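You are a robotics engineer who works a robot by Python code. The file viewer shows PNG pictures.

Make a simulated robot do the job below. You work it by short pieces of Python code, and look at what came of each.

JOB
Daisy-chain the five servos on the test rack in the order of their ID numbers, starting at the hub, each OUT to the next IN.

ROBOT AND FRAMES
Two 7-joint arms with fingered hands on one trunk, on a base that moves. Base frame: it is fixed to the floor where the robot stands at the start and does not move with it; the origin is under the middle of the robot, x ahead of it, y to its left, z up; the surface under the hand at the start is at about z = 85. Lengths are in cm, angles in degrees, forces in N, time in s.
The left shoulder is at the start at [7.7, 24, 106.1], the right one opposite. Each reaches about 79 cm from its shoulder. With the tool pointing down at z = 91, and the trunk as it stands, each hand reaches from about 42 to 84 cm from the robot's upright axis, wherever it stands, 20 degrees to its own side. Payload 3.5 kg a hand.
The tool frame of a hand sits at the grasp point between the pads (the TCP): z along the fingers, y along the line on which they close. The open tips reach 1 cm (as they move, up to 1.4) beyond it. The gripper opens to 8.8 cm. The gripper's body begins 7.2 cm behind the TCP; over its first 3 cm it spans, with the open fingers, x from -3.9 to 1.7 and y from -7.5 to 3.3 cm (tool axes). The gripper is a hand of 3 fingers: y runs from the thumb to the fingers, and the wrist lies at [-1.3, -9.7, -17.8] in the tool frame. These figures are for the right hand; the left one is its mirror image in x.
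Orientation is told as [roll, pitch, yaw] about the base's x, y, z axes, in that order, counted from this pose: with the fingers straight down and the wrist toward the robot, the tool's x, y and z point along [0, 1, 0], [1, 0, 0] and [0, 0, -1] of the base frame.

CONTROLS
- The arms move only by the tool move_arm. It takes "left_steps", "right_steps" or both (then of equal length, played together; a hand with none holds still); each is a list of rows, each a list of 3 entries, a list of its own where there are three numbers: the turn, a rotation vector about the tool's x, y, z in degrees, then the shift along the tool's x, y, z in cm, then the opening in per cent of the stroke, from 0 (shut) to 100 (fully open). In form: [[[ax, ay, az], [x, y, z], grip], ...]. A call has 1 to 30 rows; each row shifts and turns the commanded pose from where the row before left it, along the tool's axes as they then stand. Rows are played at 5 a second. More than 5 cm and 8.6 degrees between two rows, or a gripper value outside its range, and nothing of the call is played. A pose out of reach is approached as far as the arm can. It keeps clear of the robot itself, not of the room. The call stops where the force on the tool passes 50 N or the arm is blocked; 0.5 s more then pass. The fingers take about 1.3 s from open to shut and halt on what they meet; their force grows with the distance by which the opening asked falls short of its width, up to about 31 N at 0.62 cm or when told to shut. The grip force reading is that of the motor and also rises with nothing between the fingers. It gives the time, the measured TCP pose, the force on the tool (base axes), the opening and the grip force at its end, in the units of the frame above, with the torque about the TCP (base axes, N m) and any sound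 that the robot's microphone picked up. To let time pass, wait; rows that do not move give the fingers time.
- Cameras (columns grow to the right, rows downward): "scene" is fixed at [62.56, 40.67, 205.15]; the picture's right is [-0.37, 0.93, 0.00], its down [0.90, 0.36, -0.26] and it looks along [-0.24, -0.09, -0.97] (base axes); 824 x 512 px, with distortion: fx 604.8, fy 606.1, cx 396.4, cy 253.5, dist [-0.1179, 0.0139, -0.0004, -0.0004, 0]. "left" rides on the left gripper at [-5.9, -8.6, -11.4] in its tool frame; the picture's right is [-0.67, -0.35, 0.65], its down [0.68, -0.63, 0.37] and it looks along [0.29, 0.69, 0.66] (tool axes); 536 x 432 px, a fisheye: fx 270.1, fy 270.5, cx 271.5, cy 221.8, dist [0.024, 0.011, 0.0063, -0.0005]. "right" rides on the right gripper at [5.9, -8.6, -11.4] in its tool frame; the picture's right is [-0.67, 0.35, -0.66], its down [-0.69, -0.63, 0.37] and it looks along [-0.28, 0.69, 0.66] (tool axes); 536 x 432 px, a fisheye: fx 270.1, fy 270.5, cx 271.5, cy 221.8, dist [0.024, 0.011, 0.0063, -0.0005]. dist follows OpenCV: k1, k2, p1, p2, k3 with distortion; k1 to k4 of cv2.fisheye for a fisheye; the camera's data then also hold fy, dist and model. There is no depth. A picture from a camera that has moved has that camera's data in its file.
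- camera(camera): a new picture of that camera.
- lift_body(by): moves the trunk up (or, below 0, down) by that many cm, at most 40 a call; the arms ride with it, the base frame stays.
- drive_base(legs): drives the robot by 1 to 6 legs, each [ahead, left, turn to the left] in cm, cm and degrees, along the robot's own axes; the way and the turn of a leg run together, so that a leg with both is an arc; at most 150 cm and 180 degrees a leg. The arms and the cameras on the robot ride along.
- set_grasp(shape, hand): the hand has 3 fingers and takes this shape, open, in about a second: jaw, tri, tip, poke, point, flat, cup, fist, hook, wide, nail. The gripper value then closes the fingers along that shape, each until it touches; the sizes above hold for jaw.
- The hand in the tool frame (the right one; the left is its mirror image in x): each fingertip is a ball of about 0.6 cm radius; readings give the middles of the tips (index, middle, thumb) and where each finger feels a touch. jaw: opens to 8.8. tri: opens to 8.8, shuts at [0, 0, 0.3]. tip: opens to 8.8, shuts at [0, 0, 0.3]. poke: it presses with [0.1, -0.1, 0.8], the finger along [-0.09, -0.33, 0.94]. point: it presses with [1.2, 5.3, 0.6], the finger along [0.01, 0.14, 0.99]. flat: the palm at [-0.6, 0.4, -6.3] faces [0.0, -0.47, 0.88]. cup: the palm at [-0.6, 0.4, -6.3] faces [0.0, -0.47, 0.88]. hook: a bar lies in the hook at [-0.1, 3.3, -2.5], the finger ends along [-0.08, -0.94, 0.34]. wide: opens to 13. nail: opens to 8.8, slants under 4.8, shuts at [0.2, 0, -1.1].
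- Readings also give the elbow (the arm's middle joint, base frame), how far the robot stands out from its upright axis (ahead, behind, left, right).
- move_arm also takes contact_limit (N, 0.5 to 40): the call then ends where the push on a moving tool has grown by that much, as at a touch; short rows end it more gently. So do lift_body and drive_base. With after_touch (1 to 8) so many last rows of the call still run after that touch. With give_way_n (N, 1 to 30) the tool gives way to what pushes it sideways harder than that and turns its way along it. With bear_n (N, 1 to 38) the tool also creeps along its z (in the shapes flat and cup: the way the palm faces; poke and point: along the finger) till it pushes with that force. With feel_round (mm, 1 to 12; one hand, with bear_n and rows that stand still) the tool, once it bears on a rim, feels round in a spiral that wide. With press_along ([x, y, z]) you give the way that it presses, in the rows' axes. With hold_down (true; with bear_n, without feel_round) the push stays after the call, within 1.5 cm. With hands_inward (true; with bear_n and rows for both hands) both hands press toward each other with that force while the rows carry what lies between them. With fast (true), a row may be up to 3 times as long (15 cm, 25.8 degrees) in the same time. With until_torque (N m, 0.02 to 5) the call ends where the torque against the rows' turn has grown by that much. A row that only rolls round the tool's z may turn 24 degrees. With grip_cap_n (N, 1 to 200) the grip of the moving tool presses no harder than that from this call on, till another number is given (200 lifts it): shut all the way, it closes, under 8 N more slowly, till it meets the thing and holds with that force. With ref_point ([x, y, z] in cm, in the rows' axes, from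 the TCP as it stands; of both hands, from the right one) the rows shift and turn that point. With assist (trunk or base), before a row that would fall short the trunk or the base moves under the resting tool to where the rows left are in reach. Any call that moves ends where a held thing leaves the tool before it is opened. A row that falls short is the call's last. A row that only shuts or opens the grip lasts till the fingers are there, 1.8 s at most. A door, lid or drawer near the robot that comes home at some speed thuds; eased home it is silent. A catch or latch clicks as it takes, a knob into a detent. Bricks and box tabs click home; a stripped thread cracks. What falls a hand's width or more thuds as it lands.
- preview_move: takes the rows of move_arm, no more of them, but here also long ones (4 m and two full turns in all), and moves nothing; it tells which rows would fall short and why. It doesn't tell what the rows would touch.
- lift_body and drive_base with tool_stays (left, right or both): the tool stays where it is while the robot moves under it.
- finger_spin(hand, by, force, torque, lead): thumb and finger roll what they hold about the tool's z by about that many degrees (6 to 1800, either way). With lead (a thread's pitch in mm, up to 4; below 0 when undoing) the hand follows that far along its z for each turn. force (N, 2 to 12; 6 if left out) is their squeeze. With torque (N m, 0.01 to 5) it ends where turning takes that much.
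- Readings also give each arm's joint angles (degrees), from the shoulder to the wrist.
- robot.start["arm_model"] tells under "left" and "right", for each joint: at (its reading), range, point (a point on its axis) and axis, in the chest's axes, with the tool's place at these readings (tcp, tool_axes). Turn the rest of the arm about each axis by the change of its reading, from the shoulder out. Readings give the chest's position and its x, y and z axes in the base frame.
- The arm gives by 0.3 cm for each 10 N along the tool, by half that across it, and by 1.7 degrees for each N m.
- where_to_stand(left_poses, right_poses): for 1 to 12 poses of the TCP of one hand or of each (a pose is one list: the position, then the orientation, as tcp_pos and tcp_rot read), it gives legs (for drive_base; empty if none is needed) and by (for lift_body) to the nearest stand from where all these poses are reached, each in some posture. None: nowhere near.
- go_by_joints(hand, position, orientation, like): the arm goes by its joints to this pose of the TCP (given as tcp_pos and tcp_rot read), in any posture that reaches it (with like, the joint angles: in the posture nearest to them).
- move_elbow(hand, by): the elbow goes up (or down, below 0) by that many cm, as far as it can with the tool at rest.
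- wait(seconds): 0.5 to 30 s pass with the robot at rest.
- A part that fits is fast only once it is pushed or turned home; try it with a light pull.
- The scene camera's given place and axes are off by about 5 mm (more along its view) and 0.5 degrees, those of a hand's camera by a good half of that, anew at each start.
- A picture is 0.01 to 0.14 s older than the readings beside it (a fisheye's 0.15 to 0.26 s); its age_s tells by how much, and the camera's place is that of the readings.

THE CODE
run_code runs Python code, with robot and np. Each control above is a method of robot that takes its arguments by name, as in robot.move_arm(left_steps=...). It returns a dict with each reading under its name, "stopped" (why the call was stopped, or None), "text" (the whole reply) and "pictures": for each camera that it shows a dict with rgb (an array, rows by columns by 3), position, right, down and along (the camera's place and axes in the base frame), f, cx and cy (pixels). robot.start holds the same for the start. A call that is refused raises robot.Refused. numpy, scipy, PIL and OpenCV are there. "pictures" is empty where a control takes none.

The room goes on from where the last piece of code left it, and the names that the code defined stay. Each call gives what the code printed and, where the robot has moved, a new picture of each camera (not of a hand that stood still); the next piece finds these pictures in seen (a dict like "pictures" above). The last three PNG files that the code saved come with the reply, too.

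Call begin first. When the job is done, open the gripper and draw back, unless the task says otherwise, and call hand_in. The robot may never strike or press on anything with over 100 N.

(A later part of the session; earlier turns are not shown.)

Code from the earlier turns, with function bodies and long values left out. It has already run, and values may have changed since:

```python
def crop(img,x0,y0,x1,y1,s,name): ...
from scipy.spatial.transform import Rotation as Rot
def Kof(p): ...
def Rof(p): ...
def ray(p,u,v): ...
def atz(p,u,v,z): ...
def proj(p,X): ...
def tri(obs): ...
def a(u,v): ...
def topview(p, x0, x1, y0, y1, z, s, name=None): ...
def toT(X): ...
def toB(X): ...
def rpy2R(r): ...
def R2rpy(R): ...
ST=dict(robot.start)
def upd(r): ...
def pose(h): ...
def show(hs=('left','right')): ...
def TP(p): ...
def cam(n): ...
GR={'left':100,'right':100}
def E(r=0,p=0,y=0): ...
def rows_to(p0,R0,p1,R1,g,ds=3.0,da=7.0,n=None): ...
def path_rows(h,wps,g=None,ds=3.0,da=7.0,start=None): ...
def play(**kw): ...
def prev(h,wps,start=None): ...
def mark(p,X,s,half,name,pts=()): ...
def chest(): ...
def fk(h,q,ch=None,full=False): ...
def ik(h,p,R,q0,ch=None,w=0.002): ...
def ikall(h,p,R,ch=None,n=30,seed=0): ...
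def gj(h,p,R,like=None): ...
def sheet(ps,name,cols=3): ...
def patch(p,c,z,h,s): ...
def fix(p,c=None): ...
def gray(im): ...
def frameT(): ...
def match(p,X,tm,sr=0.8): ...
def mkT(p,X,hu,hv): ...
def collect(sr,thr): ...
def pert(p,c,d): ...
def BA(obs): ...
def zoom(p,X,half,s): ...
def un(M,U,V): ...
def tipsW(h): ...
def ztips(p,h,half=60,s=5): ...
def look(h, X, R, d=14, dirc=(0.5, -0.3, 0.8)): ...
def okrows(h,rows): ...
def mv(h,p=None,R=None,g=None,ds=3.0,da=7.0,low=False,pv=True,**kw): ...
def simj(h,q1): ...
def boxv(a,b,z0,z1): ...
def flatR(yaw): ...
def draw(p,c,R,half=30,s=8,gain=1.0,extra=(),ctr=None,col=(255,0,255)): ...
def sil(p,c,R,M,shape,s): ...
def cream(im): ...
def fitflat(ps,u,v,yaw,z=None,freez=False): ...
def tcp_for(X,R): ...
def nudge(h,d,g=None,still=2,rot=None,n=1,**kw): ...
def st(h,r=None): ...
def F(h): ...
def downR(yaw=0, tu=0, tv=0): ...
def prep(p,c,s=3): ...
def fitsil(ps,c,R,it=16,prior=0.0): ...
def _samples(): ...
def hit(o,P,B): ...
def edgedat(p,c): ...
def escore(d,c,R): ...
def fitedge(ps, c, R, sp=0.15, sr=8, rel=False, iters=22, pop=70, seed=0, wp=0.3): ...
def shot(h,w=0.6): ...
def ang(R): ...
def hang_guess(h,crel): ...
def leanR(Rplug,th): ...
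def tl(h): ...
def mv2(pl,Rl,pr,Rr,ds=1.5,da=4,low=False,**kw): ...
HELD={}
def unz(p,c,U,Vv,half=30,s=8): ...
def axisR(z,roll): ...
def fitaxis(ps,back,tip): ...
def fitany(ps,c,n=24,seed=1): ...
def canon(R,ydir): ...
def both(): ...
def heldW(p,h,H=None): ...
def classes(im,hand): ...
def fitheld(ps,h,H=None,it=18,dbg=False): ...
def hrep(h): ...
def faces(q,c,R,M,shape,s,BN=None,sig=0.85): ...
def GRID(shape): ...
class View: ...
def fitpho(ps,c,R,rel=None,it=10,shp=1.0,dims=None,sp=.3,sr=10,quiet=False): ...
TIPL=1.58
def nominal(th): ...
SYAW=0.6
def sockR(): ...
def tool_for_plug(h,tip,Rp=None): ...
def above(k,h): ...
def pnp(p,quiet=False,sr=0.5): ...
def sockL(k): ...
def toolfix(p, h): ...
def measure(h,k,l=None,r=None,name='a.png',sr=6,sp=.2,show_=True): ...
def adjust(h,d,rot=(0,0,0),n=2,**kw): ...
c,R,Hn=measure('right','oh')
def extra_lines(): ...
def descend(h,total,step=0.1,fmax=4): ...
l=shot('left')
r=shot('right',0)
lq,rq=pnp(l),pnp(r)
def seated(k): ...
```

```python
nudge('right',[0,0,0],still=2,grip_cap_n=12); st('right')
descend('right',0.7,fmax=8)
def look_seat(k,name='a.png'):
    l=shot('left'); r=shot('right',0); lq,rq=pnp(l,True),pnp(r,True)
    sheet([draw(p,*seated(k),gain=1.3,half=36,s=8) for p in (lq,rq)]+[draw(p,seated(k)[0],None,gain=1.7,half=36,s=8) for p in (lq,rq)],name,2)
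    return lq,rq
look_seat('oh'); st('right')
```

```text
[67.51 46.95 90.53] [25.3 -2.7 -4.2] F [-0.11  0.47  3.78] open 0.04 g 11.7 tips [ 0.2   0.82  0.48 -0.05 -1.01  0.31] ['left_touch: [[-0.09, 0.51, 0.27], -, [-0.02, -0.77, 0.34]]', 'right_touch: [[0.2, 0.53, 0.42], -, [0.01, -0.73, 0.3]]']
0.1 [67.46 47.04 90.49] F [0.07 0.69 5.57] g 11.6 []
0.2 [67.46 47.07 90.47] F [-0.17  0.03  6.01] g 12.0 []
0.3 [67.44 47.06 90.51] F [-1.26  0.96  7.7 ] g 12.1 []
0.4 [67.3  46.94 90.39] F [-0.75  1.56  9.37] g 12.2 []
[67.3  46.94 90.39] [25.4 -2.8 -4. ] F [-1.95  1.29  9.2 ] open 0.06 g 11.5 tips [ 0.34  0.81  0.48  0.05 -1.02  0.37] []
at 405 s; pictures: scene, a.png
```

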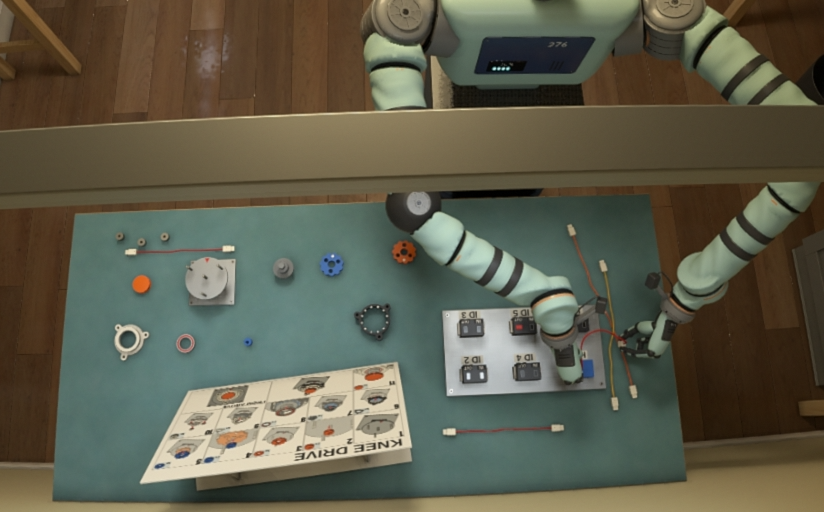

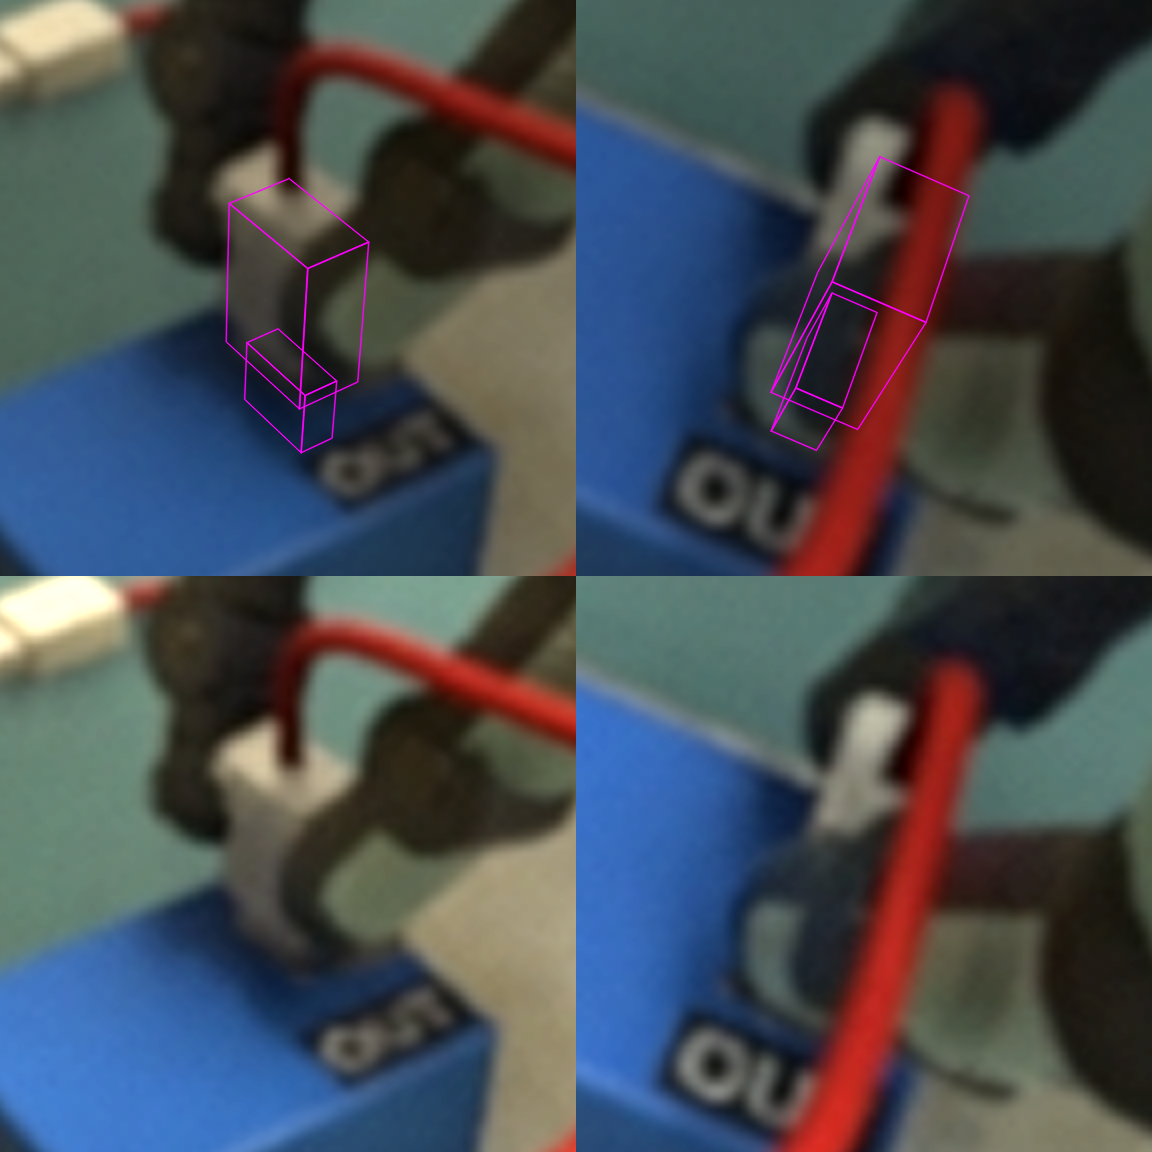

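```python
for i in range(6):
    nudge('right',[0,0,.2],still=3); print(pose('right')[0],F('right'))
nudge('right',[0,0,0],still=2,grip_cap_n=9); st('right')
HELD['right']=(np.array([-.24,-.1,.5]),E(24,-2,-5).T@downR(0))
c,R,Hn=measure('right','oh',sr=4)
```

```text
[67.32 46.96 90.43] [-1.54  0.35  6.09]
[67.54 47.03 90.47] [-0.13 -0.22  3.25]
[67.53 46.96 90.79] [-0.8  -0.22  0.5 ]
[67.46 46.87 90.79] [0.05 0.04 0.  ]
[67.51 46.89 91.02] [-0.15 -0.03  0.27]
[67.53 46.86 91.29] [-0.1   0.16  0.12]
[67.52 46.87 91.29] [25.3 -2.7 -4.2] F [-0.13 -0.1  -0.26] open 0.0 g 9.4 tips [ 0.03  0.79  0.43 -0.52 -1.02  0.18] ['left_touch: [[-0.09, 0.49, 0.33], -, [-0.14, -0.74, 0.27]]', 'right_touch: [[-0.08, 0.48, 0.37], -, [-0.43, -0.61, 0.36]]']
pnp left ['i1', 'o1', 'L1', 'LH', 'L4'] [ 0.07 -0.02  0.03 -0.04 -0.02 -0.05] rms 0.0475
pnp right ['i4', 'o4', 'L4'] [-0.01  0.05 -0.09  0.03 -0.   -0.  ] rms 0.0325
tip-socket [-0.06 -0.19  0.34] tilt u,v,yaw [-1.89  1.85  4.43]
held [-0.39 -0.07  0.55] [27.49 -4.22 -9.39]
at 411 s; pictures: scene, right, a.png
```

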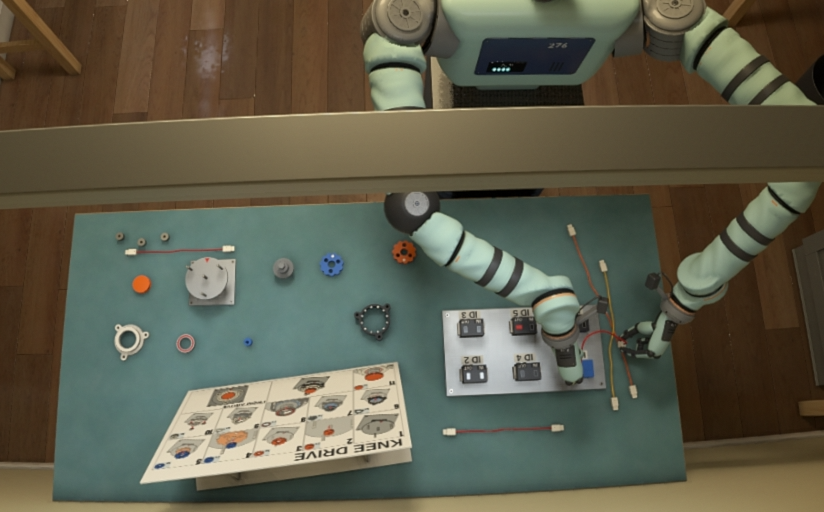

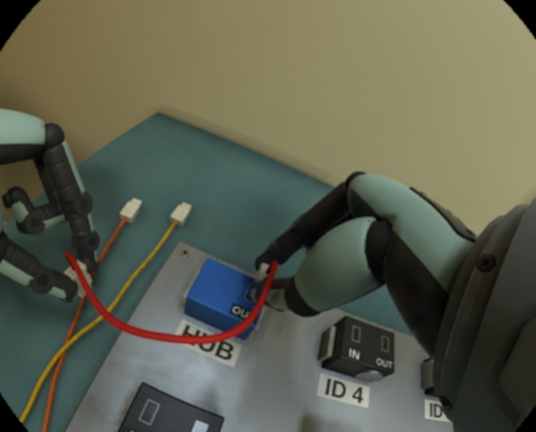

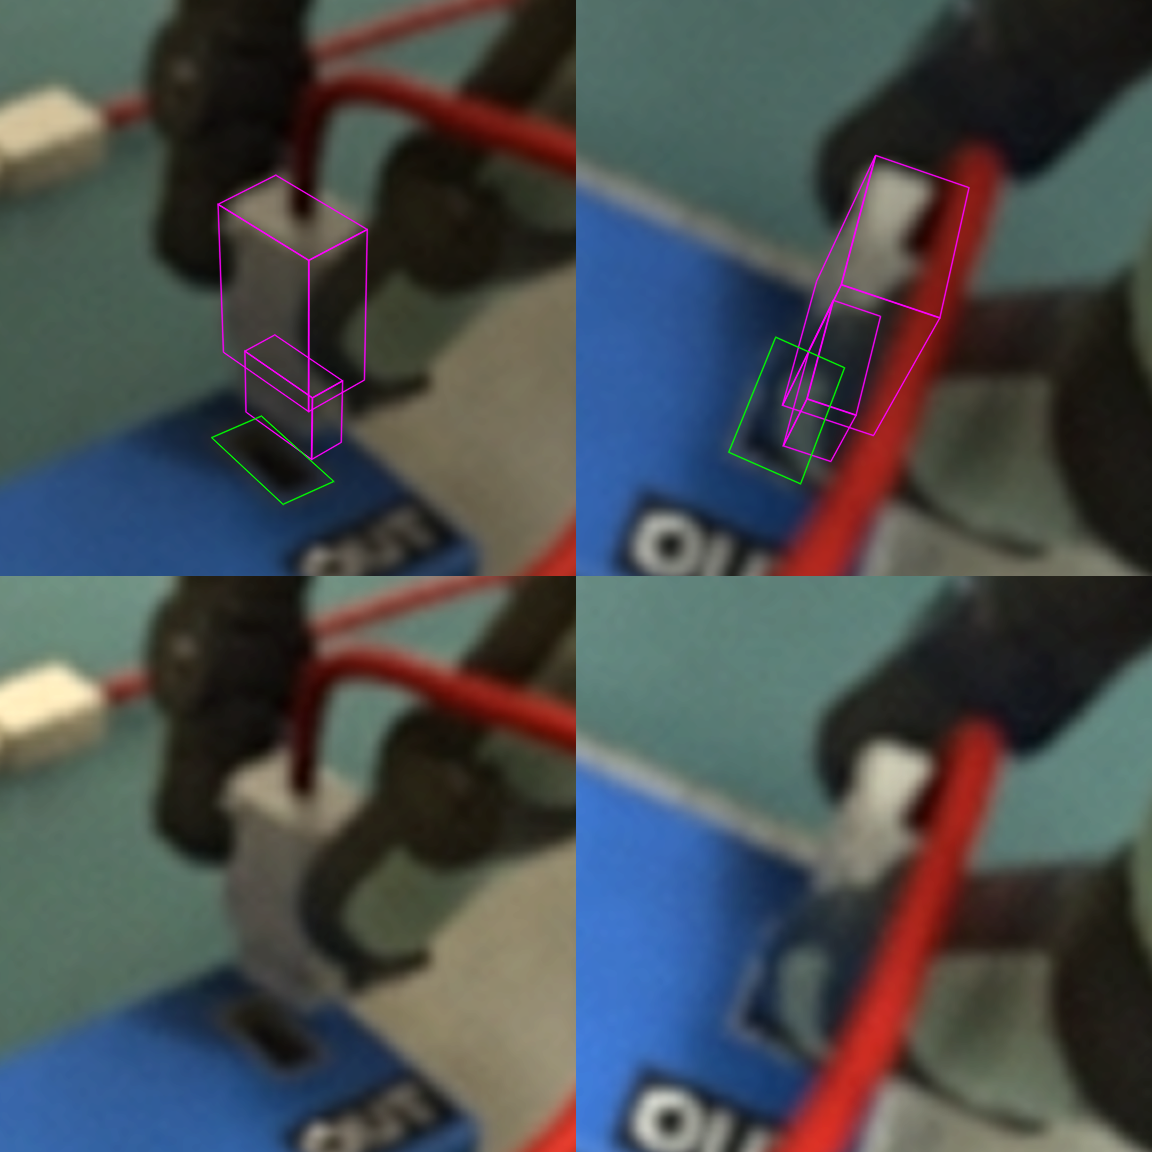

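```python
nudge('right',[0,0,0.5],still=4,grip_cap_n=6.5); st('right')
upd(robot.wait(seconds=3)); st('right')
c,R,Hn=measure('right','oh',sr=6)
```

```text
[67.57 46.92 91.72] [25.3 -2.7 -4.2] F [ 0.14  0.   -0.11] open 0.01 g 6.7 tips [ 0.2   0.86  0.41 -0.42 -1.15  0.29] ['left_touch: [[-0.07, 0.41, 0.31], -, [-0.16, -0.73, 0.33]]', 'right_touch: [[0.02, 0.5, 0.41], -, [-0.18, -0.64, 0.31]]']
[67.57 46.92 91.72] [25.3 -2.7 -4.2] F [-0.02 -0.13 -0.07] open 0.04 g 6.6 tips [ 0.11  0.79  0.38 -0.27 -1.19  0.26] ['left_touch: [[-0.18, 0.56, 0.43], -, [-0.13, -0.6, 0.2]]', 'right_touch: [[-0.01, 0.48, 0.39], -, [-0.2, -0.75, 0.31]]']
pnp left ['i1', 'o1', 'L1', 'LH', 'L4'] [ 0.07 -0.02  0.03 -0.04 -0.02 -0.05] rms 0.045
pnp right ['i4', 'o4', 'L4'] [-0.01  0.07 -0.04  0.02  0.01 -0.01] rms 0.0275
tip-socket [-0.1  -0.09  0.77] tilt u,v,yaw [-0.12  5.4   3.6 ]
held [-0.43 -0.05  0.6 ] [26.23 -8.01 -8.5 ]
at 416 s; pictures: scene, right, a.png
```

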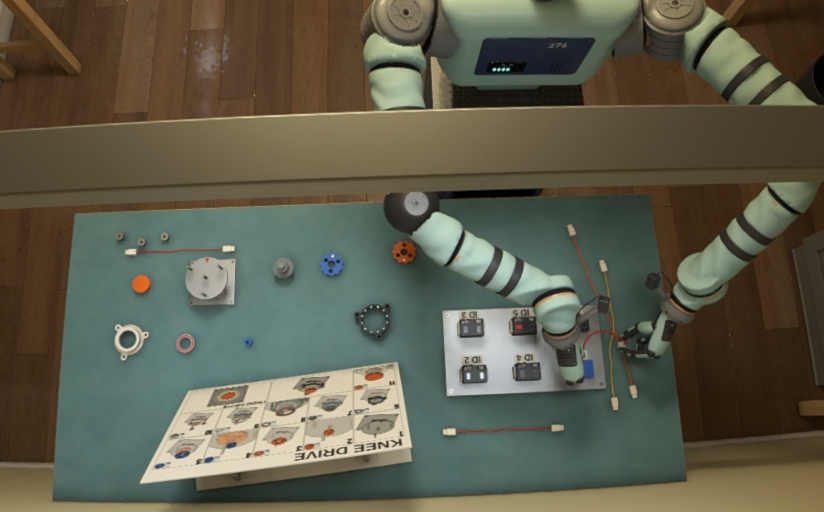

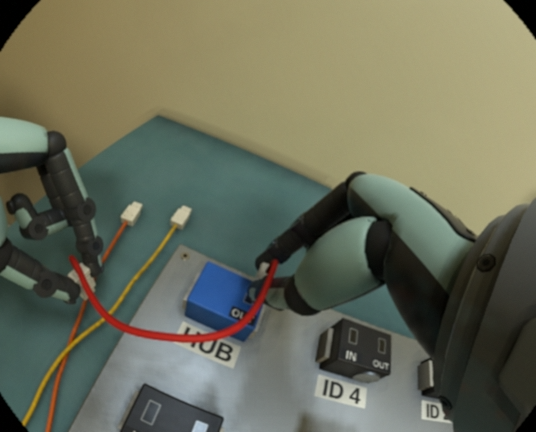

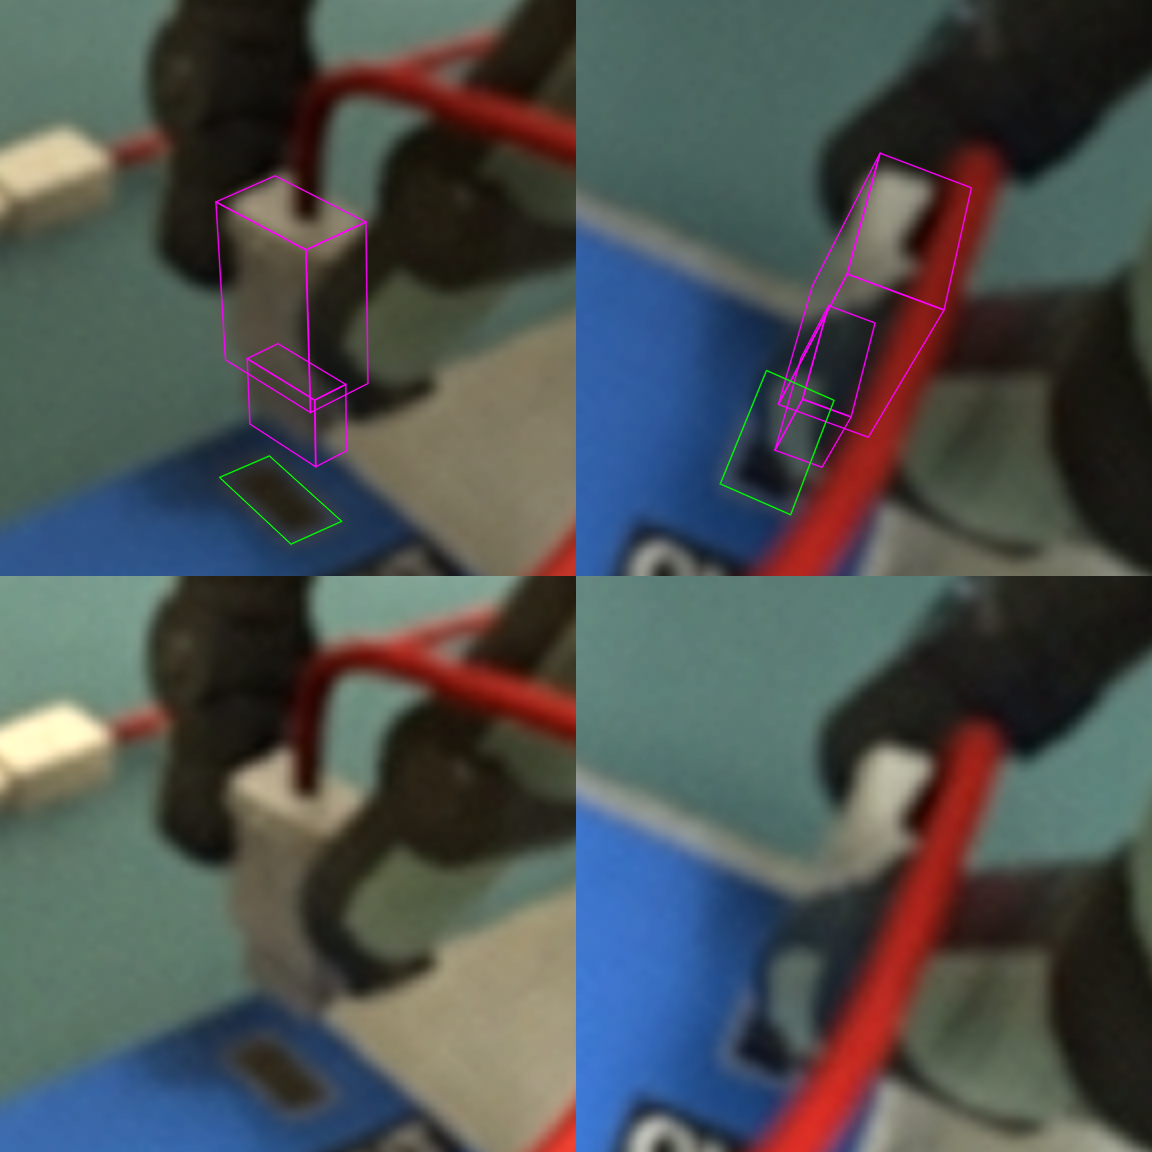

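```python
CP=np.zeros(3)  # commanded offset since now
def goto(h,X,still=1,**kw):
    global CP
    X=np.array(X,float); r=nudge(h,X-CP,still=still,**kw); CP=X.copy(); return r
def probe(h,u,v,z0,zmin,ft=1.5,step=0.1,back=True):
    goto(h,[CP[0],CP[1],z0]); goto(h,[u,v,z0]); z=z0; fs=[]
    while z>zmin+1e-6:
        z-=step; goto(h,[u,v,z],still=4); f=F(h); fs.append(round(float(f[2]),1))
        if f[2]>ft: break
    print('u,v',round(u,2),round(v,2),'z',round(z,2),fs,'Fxy',f[:2],extra_lines())
    if back: goto(h,[u,v,z0])
    return z,f
for v in (0.7,0.35,0.2,0.1,0,-0.1,-0.2):
    z,f=probe('right',0,v,-0.55,-1.5)
```

```text
u,v 0 0.7 z -1.05 [-0.1, -0.2, 0.1, 0.2, 1.8] Fxy [0.78 0.11] []
u,v 0 0.35 z -1.05 [-0.2, 0.0, 0.2, 0.3, 2.7] Fxy [0.26 0.19] []
u,v 0 0.2 z -1.15 [-0.1, -0.3, 0.2, 0.9, 1.4, 2.1] Fxy [0.14 0.37] []
u,v 0 0.1 z -1.15 [-0.1, 0.2, -0.2, 0.2, 1.2, 3.7] Fxy [0.09 0.08] []
u,v 0 0 z -1.15 [-0.2, 0.1, 0.0, 0.0, 0.9, 2.9] Fxy [0.16 0.29] []
u,v 0 -0.1 z -1.05 [0.2, -0.4, 0.3, 0.0, 2.3] Fxy [0.85 0.38] []
u,v 0 -0.2 z -1.05 [0.1, -0.0, 0.0, 0.2, 2.0] Fxy [ 0.59 -0.02] []
at 470 s; pictures: scene, right
```

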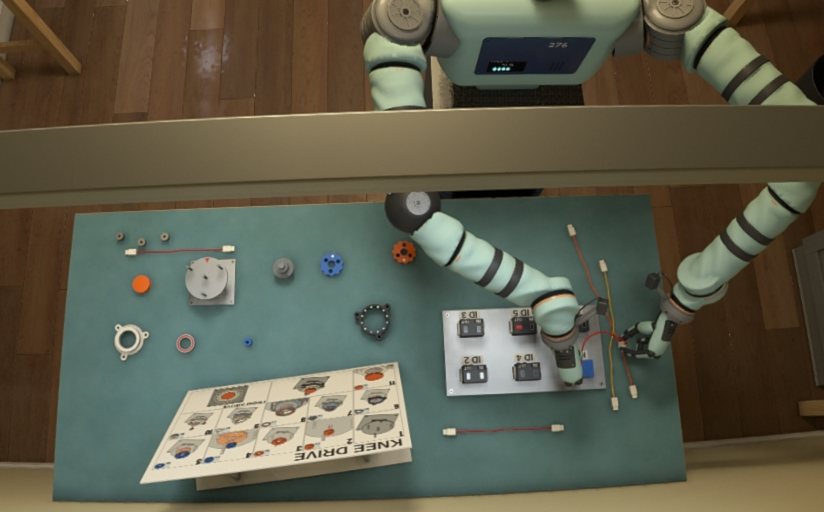

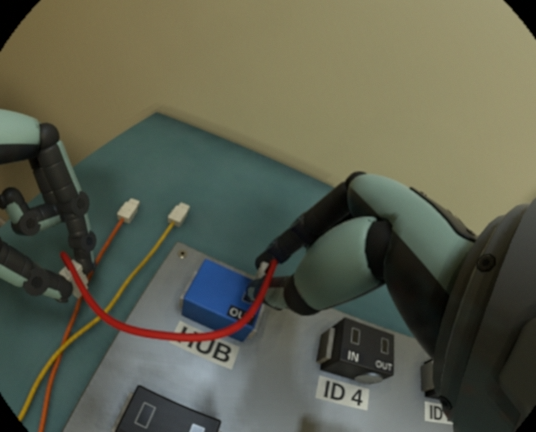

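```python
for u in (0.12,-0.12,0.24,-0.24):
    z,f=probe('right',u,0.1,-0.65,-1.6,back=False)
    if z<-1.3: break
look_seat('oh'); st('right')
```

```text
u,v 0.12 0.1 z -1.15 [0.1, -0.2, 0.0, 1.2, 3.4] Fxy [-0.17 -0.02] []
u,v -0.12 0.1 z -1.15 [0.0, -0.3, -0.1, 0.9, 2.1] Fxy [-0.43  0.04] []
u,v 0.24 0.1 z -1.15 [-0.2, -0.1, 0.0, 0.9, 2.3] Fxy [ 0.53 -0.32] []
u,v -0.24 0.1 z -1.15 [-0.1, -0.1, 0.2, 1.1, 1.8] Fxy [-0.58 -0.01] []
[67.52 47.19 90.72] [25.2 -2.6 -4.2] F [-1.25 -0.11  2.  ] open 0.05 g 5.8 tips [ 0.11  0.79  0.38 -0.2  -1.13  0.37] []
at 497 s; pictures: scene, right, a.png
```

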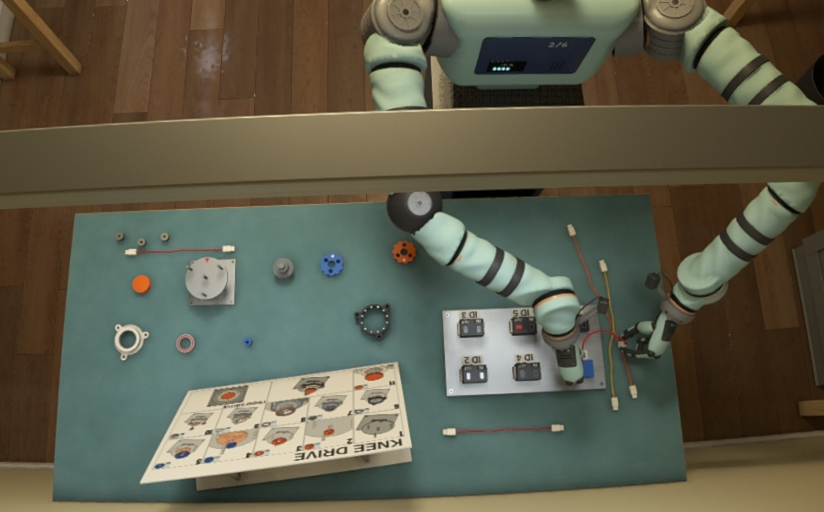

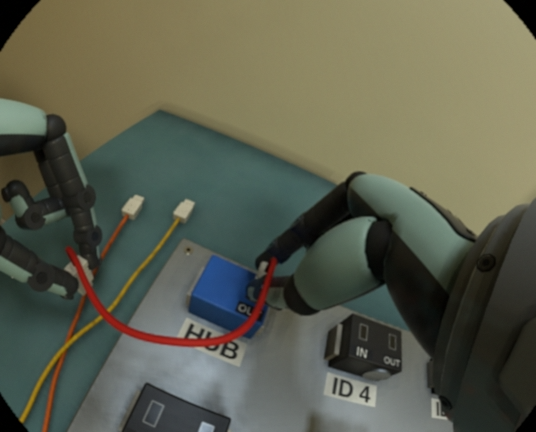

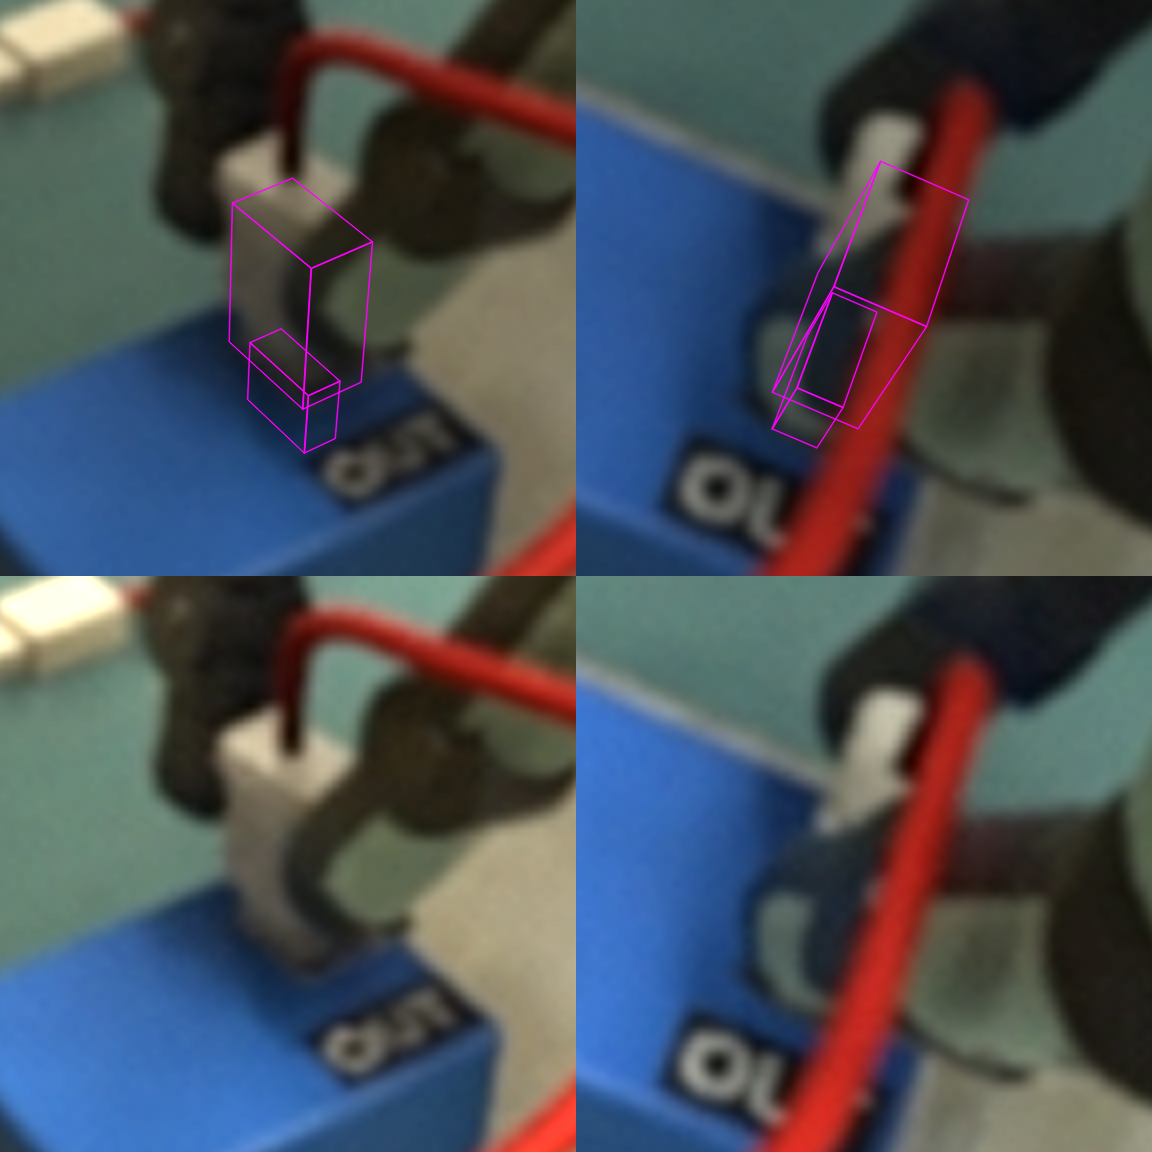

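```python
def sweep(h,pts):
    for X in pts:
        goto(h,X,still=4); print(np.round(X,2),pose(h)[0],'F',F(h),extra_lines())
sweep('right',[[u,0.05,-1.22] for u in (-.24,-.1,0,.1,.2,.3,.4,.5,.3,.1,-.1,-.2,-.3,-.4,-.5,-.3,-.1,0)])
look_seat('oh'); st('right')
```

```text
[-0.24  0.05 -1.22] [67.55 47.06 90.7 ] F [-0.13  0.11  3.19] []
[-0.1   0.05 -1.22] [67.55 47.11 90.59] F [-1.21  0.08  2.6 ] []
[ 0.    0.05 -1.22] [67.61 47.02 90.64] F [-2.34 -0.    1.98] []
[ 0.1   0.05 -1.22] [67.7  47.07 90.65] F [-3.15 -0.32  2.09] []
[ 0.2   0.05 -1.22] [67.81 47.19 90.6 ] F [-3.89 -0.31  2.55] []
[ 0.3   0.05 -1.22] [67.97 47.18 90.63] F [-4.86  0.14  4.04] []
[ 0.4   0.05 -1.22] [68.04 47.18 90.6 ] F [-5.75  0.    4.77] []
[ 0.5   0.05 -1.22] [68.09 47.18 90.59] F [-5.73  0.62  4.18] []
[ 0.3   0.05 -1.22] [68.   47.17 90.62] F [-3.75 -0.03  2.35] []
[ 0.1   0.05 -1.22] [67.9  47.11 90.63] F [-1.93  0.09  3.14] []
[-0.1   0.05 -1.22] [67.74 46.96 90.69] F [0.15 0.61 2.69] []
[-0.2   0.05 -1.22] [67.51 47.11 90.59] F [1.15 0.39 2.59] []
[-0.3   0.05 -1.22] [67.47 47.16 90.6 ] F [0.89 0.27 2.43] []
[-0.4   0.05 -1.22] [67.54 47.12 90.67] F [1.32 0.69 2.83] []
[-0.5   0.05 -1.22] [67.49 47.13 90.66] F [1.41 0.21 2.67] []
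[-0.3   0.05 -1.22] [67.56 47.13 90.66] F [0.85 0.07 2.68] []
[-0.1   0.05 -1.22] [67.59 47.12 90.76] F [-1.57  0.67  2.53] []
[ 0.    0.05 -1.22] [67.79 47.08 90.49] F [-2.99 -0.42  1.87] []
[67.79 47.08 90.49] [25.3 -2.5 -4.2] F [-2.96 -0.78  1.4 ] open 0.07 g 6.9 tips [ 0.11  0.79  0.38 -0.16 -1.05  0.31] []
at 518 s; pictures: scene, a.png
```

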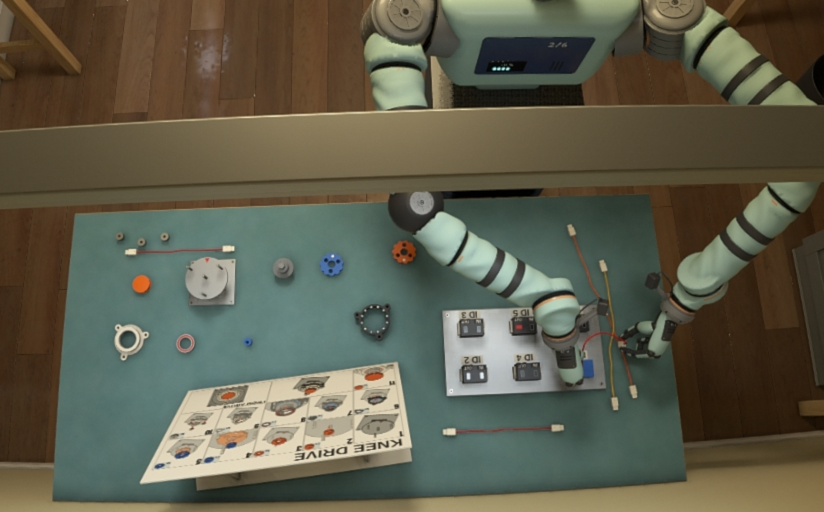

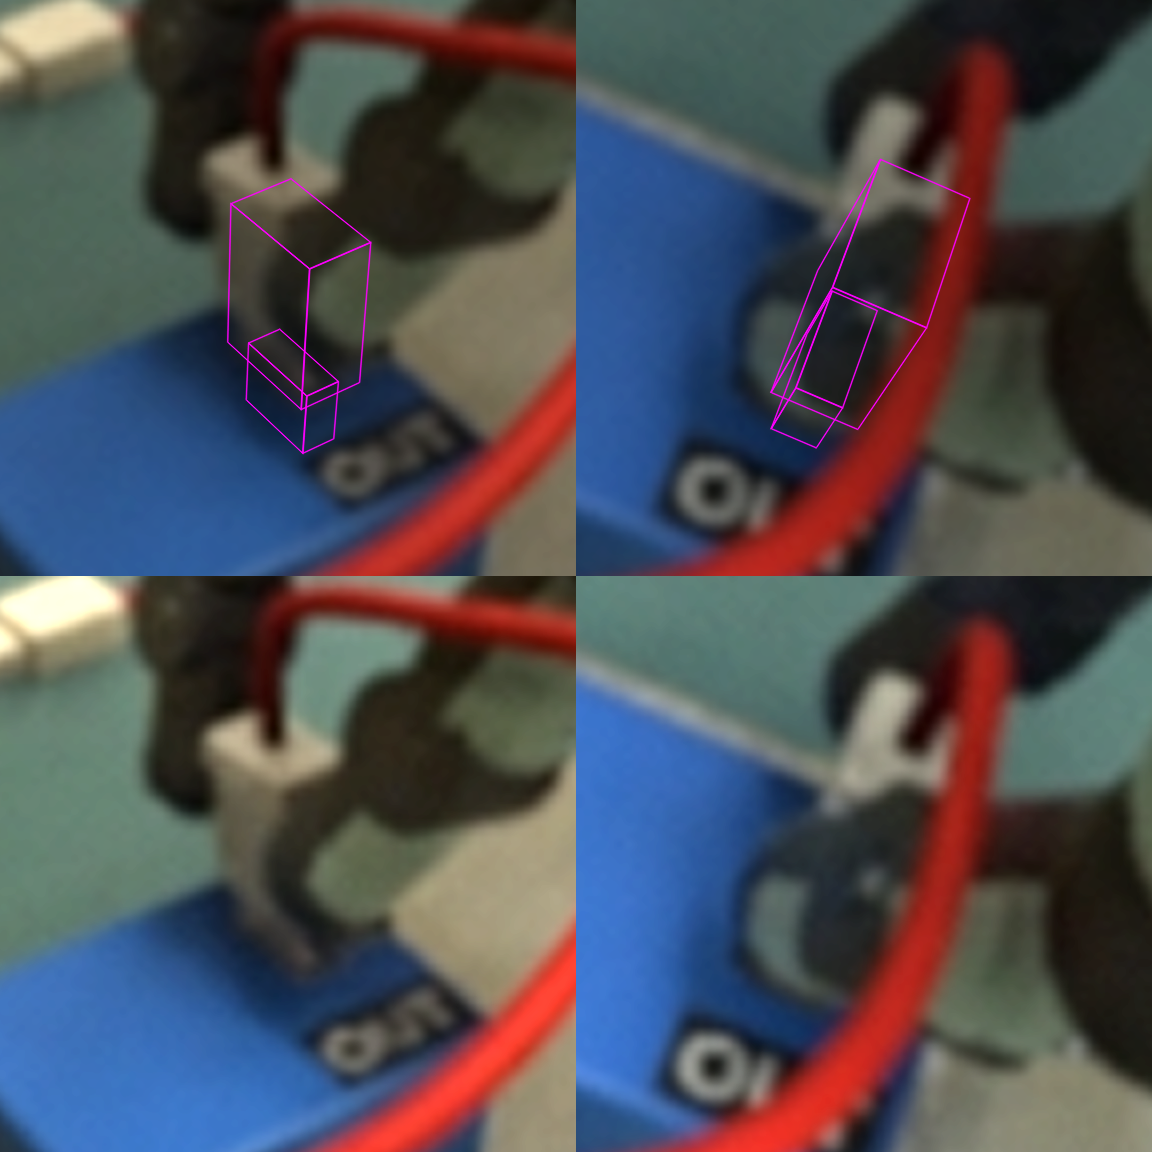

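```python
goto('right',[-0.3,0.0,-1.12],still=3)
HELD['right']=(np.array([-.33,-.05,.55]),E(25,-5,-5).T@downR(0))
adjust('right',[0,0,0],[0,-4,0],still=3); st('right')
def feel(h,mm=2,bear=10,rows=5,**kw):
    _,R=pose(h); kw2={'feel_round':mm} if mm else {}
    r=play(**{h+'_steps':[[[0,0,0],[0,0,0],GR[h]]]*rows},bear_n=bear,press_along=(R.T@np.array([0,0,-1.])).tolist(),**kw2,**kw)
    print(r['stopped'],extra_lines()); st(h); return r
feel('right',2,10,grip_cap_n=8)
look_seat('oh')
```

```text
[67.38 47.26 90.6 ] [25.8 -6.3 -4.3] F [0.22 0.11 0.08] open 0.07 g 7.0 tips [ 0.11  0.79  0.38 -0.23 -1.09  0.23] ['left_touch: [[-0.12, 0.44, 0.3], -, [-0.14, -0.68, 0.24]]', 'right_touch: [[0.05, 0.55, 0.44], -, [-0.25, -0.79, 0.31]]']
stopped in row 5 (right hand): it sank and bears again, or is held from two sides; the commanded pose is now the measured one ['the right tool went since the first touch: [-0.59, 0.49, -0.47]', 'stopped in row 5 (right hand): it sank and bears again, or is held from two sides; the commanded pose is now the measured one']
[66.95 47.84 90.07] [25.8 -6.8 -4.3] F [-0.47  1.05  5.35] open 0.0 g 7.6 tips [ 0.46  0.85  0.52 -0.28 -0.99  0.31] ['left_touch: [[-0.09, 0.54, 0.37], -, [-0.11, -0.68, 0.19]]', 'right_touch: [[0.16, 0.46, 0.51], -, [-0.12, -0.6, 0.26]]', 'the right tool went since the first touch: [-0.59, 0.49, -0.47]']
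at 529 s; pictures: scene, right, a.png
```

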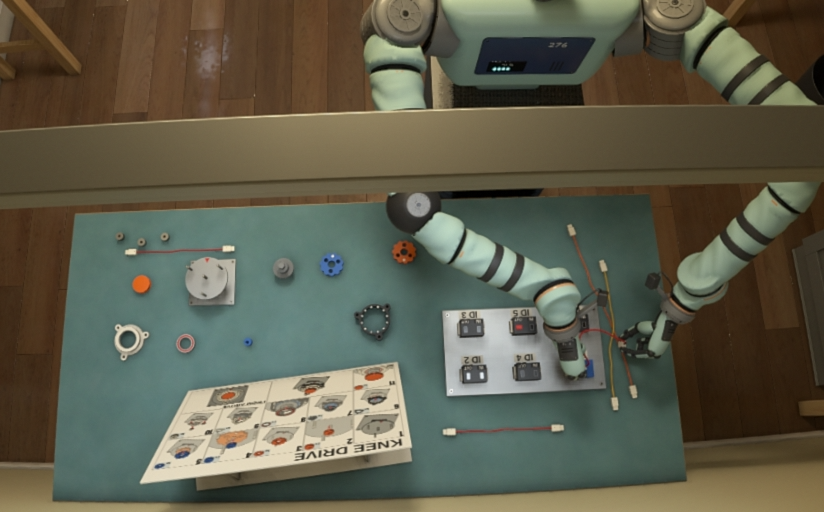

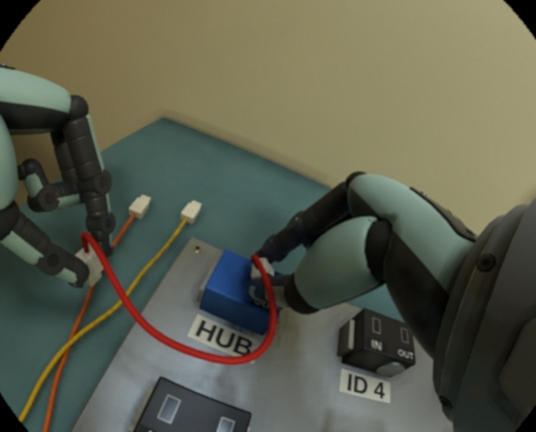

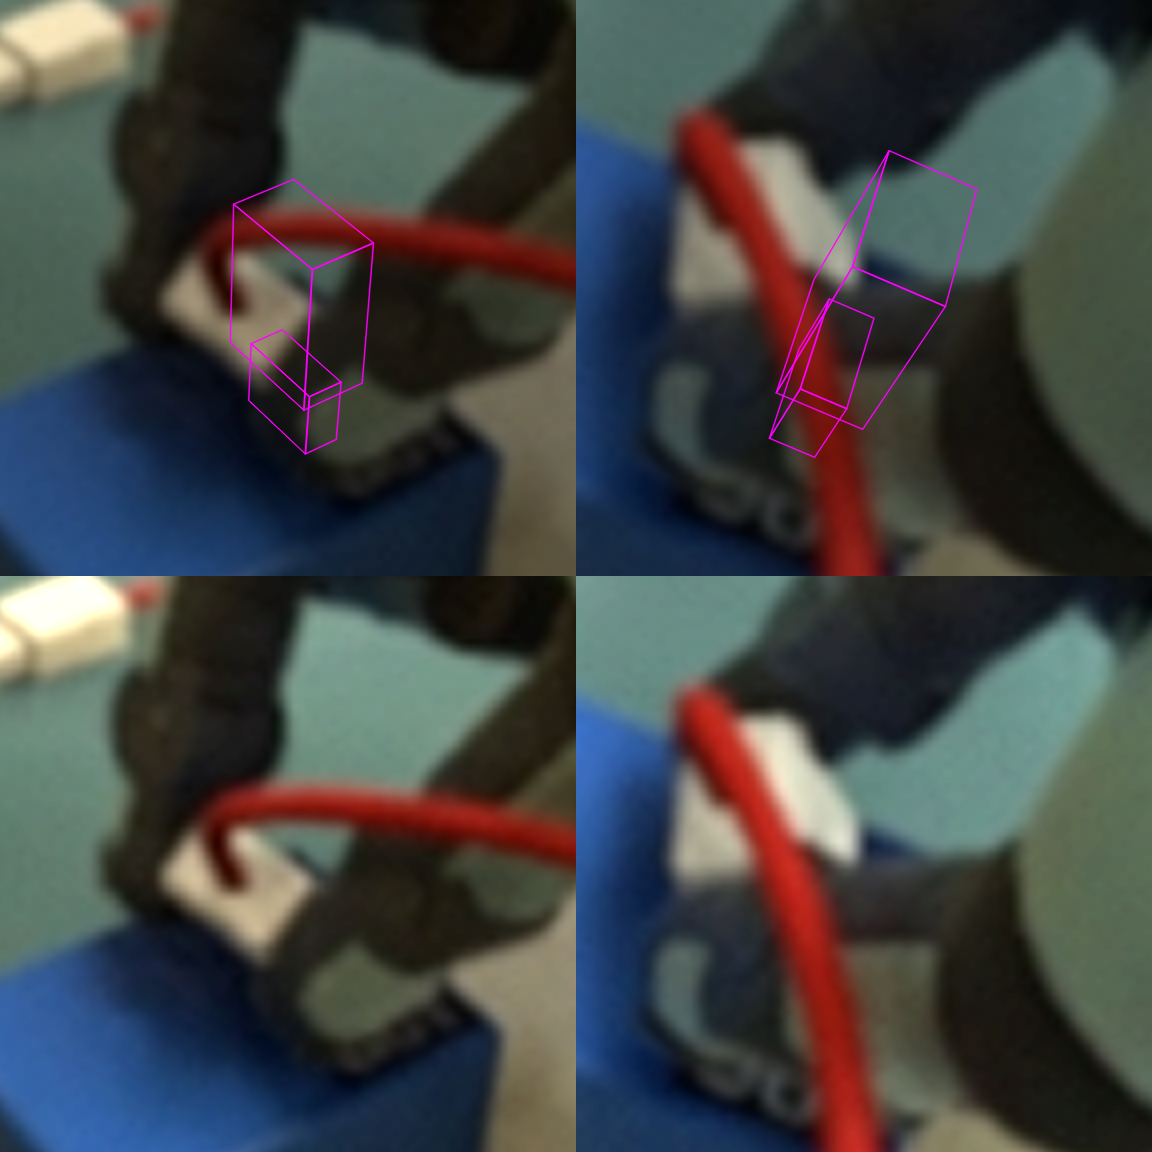

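```python
CP=np.zeros(3)
L_=1.8; ph0=np.radians(42)
for ph in np.radians([36,28,20,12,6,0]):
    fr=1-ph/ph0
    X=[0.45*fr,L_*(np.sin(ph)-np.sin(ph0))+0.2*fr,L_*(np.cos(ph)-np.cos(ph0))+0.08]
    goto('right',X,still=3); print(np.round(X,2),pose('right')[0],F('right'))
look_seat('oh'); st('right')
```

```text
[ 0.06 -0.12  0.2 ] [67.06 47.65 90.1 ] [-1.24  0.61  2.91]
[ 0.15 -0.29  0.33] [67.1  47.53 90.23] [-1.35  1.    2.36]
[ 0.24 -0.48  0.43] [67.08 47.36 90.26] [-0.98  1.71  2.11]
[ 0.32 -0.69  0.5 ] [67.17 47.19 90.49] [-1.28  1.61  2.01]
[ 0.39 -0.84  0.53] [67.37 46.93 90.63] [-0.52  2.01  2.28]
[ 0.45 -1.    0.54] [67.35 46.93 90.57] [-0.55  1.9   3.  ]
[67.35 46.93 90.57] [25.8 -6.7 -4.4] F [-1.23  2.94  2.3 ] open 0.0 g 7.8 tips [ 0.46  0.85  0.52  0.01 -1.03  0.34] []
at 535 s; pictures: scene, right, a.png
```

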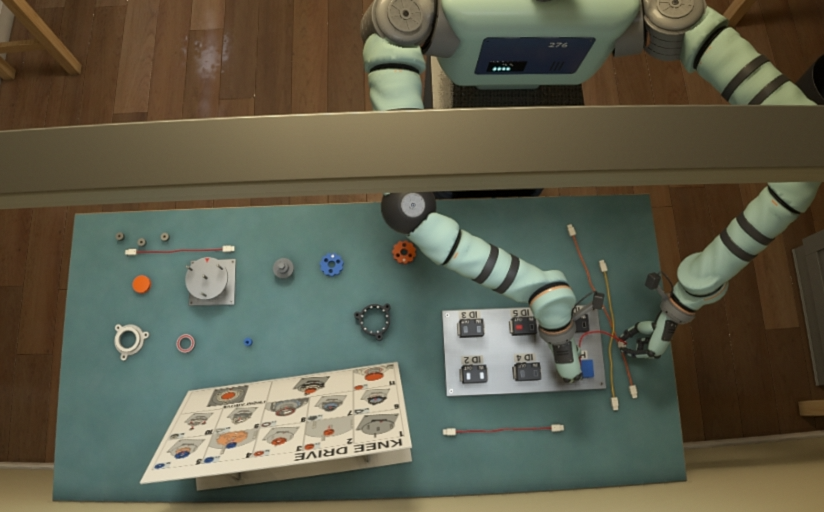

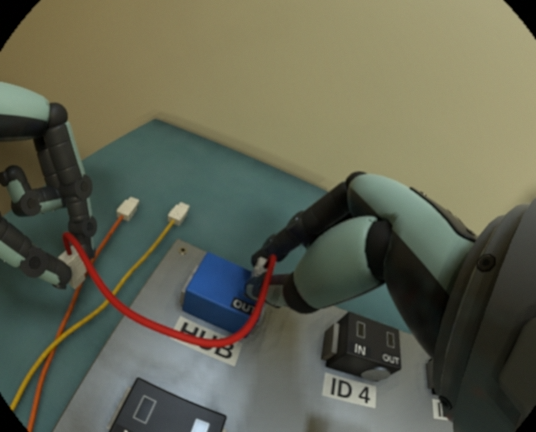

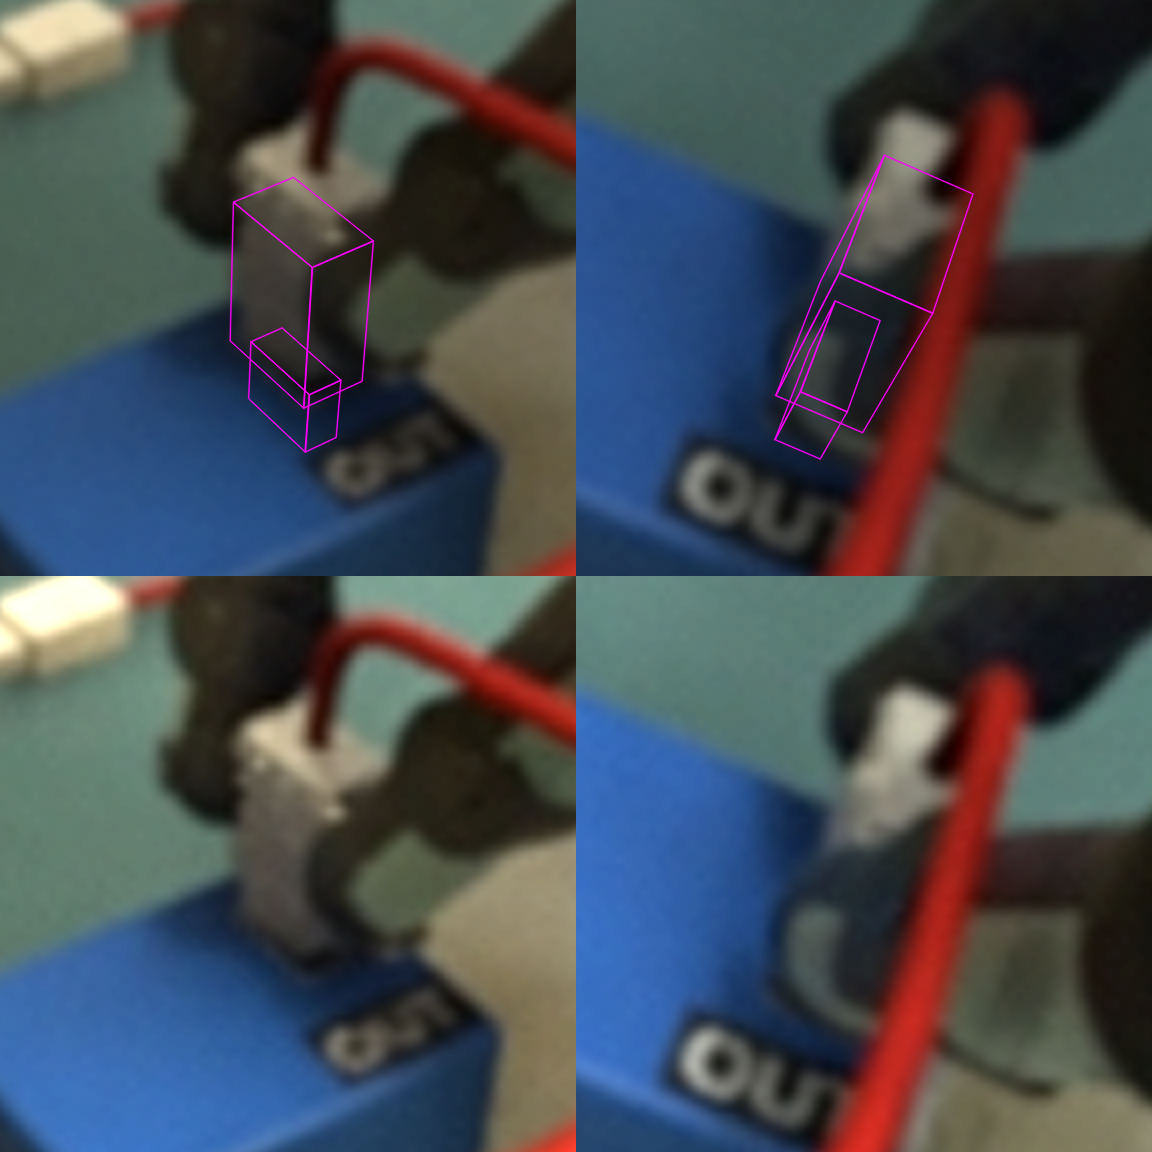

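```python
nudge('right',[0,0.15,-0.05],still=3); st('right')
HELD['right']=(np.array([-.15,-.05,.55]),E(25,-6,-5).T@downR(0))
def M_(h): return toT(ST[h+'_moment'])
ya=0
for d in (3,3,3,3,-6,-6,-3,-3,-3,-3):
    adjust('right',[0,0,0],[0,0,d],n=1,still=4); ya+=d; print(ya,pose('right')[0],F('right'),M_('right'),extra_lines())
    if F('right')[2]<1.0: break
look_seat('oh'); st('right')
```

```text
[67.44 46.95 90.6 ] [25.8 -6.7 -4.4] F [-1.02  1.78  1.89] open 0.0 g 8.3 tips [ 0.46  0.85  0.52  0.01 -1.03  0.34] ['left_touch: [[-0.11, 0.55, 0.29], -, [-0.07, -0.57, 0.2]]', 'right_touch: [[0.21, 0.55, 0.47], -, [-0.03, -0.6, 0.27]]']
3 [67.44 46.97 90.59] [-1.14  1.83  2.52] [ 0.06  0.01 -0.02] []
6 [67.48 46.9  90.5 ] [-0.6   2.11  3.11] [ 0.02  0.01 -0.01] []
9 [67.37 46.97 90.39] [-0.92  2.15  2.92] [ 0.04 -0.04 -0.04] []
12 [67.35 46.95 90.5 ] [-1.09  1.59  3.07] [ 0.04  0.02 -0.01] []
6 [67.31 46.86 90.56] [0.45 2.   2.86] [0.03 0.03 0.03] []
0 [67.35 46.85 90.56] [-0.27  1.56  1.92] [ 0.02 -0.01  0.02] []
-3 [67.31 46.89 90.54] [-0.12  1.27  2.41] [ 0.02 -0.04  0.04] []
-6 [67.32 46.91 90.54] [-0.72  1.13  2.57] [ 0.01 -0.    0.02] []
-9 [67.27 46.88 90.53] [0.06 1.57 3.14] [ 0.07 -0.03  0.  ] []
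-12 [67.3  46.89 90.52] [-0.19  1.93  3.26] [ 0.05  0.02 -0.02] []
[67.31 46.87 90.52] [ 25.6  -6.9 -16.1] F [-0.3   2.31  4.3 ] open 0.0 g 7.6 tips [ 0.44  0.78  0.49 -0.2  -0.97  0.33] []
at 548 s; pictures: scene, right, a.png
```

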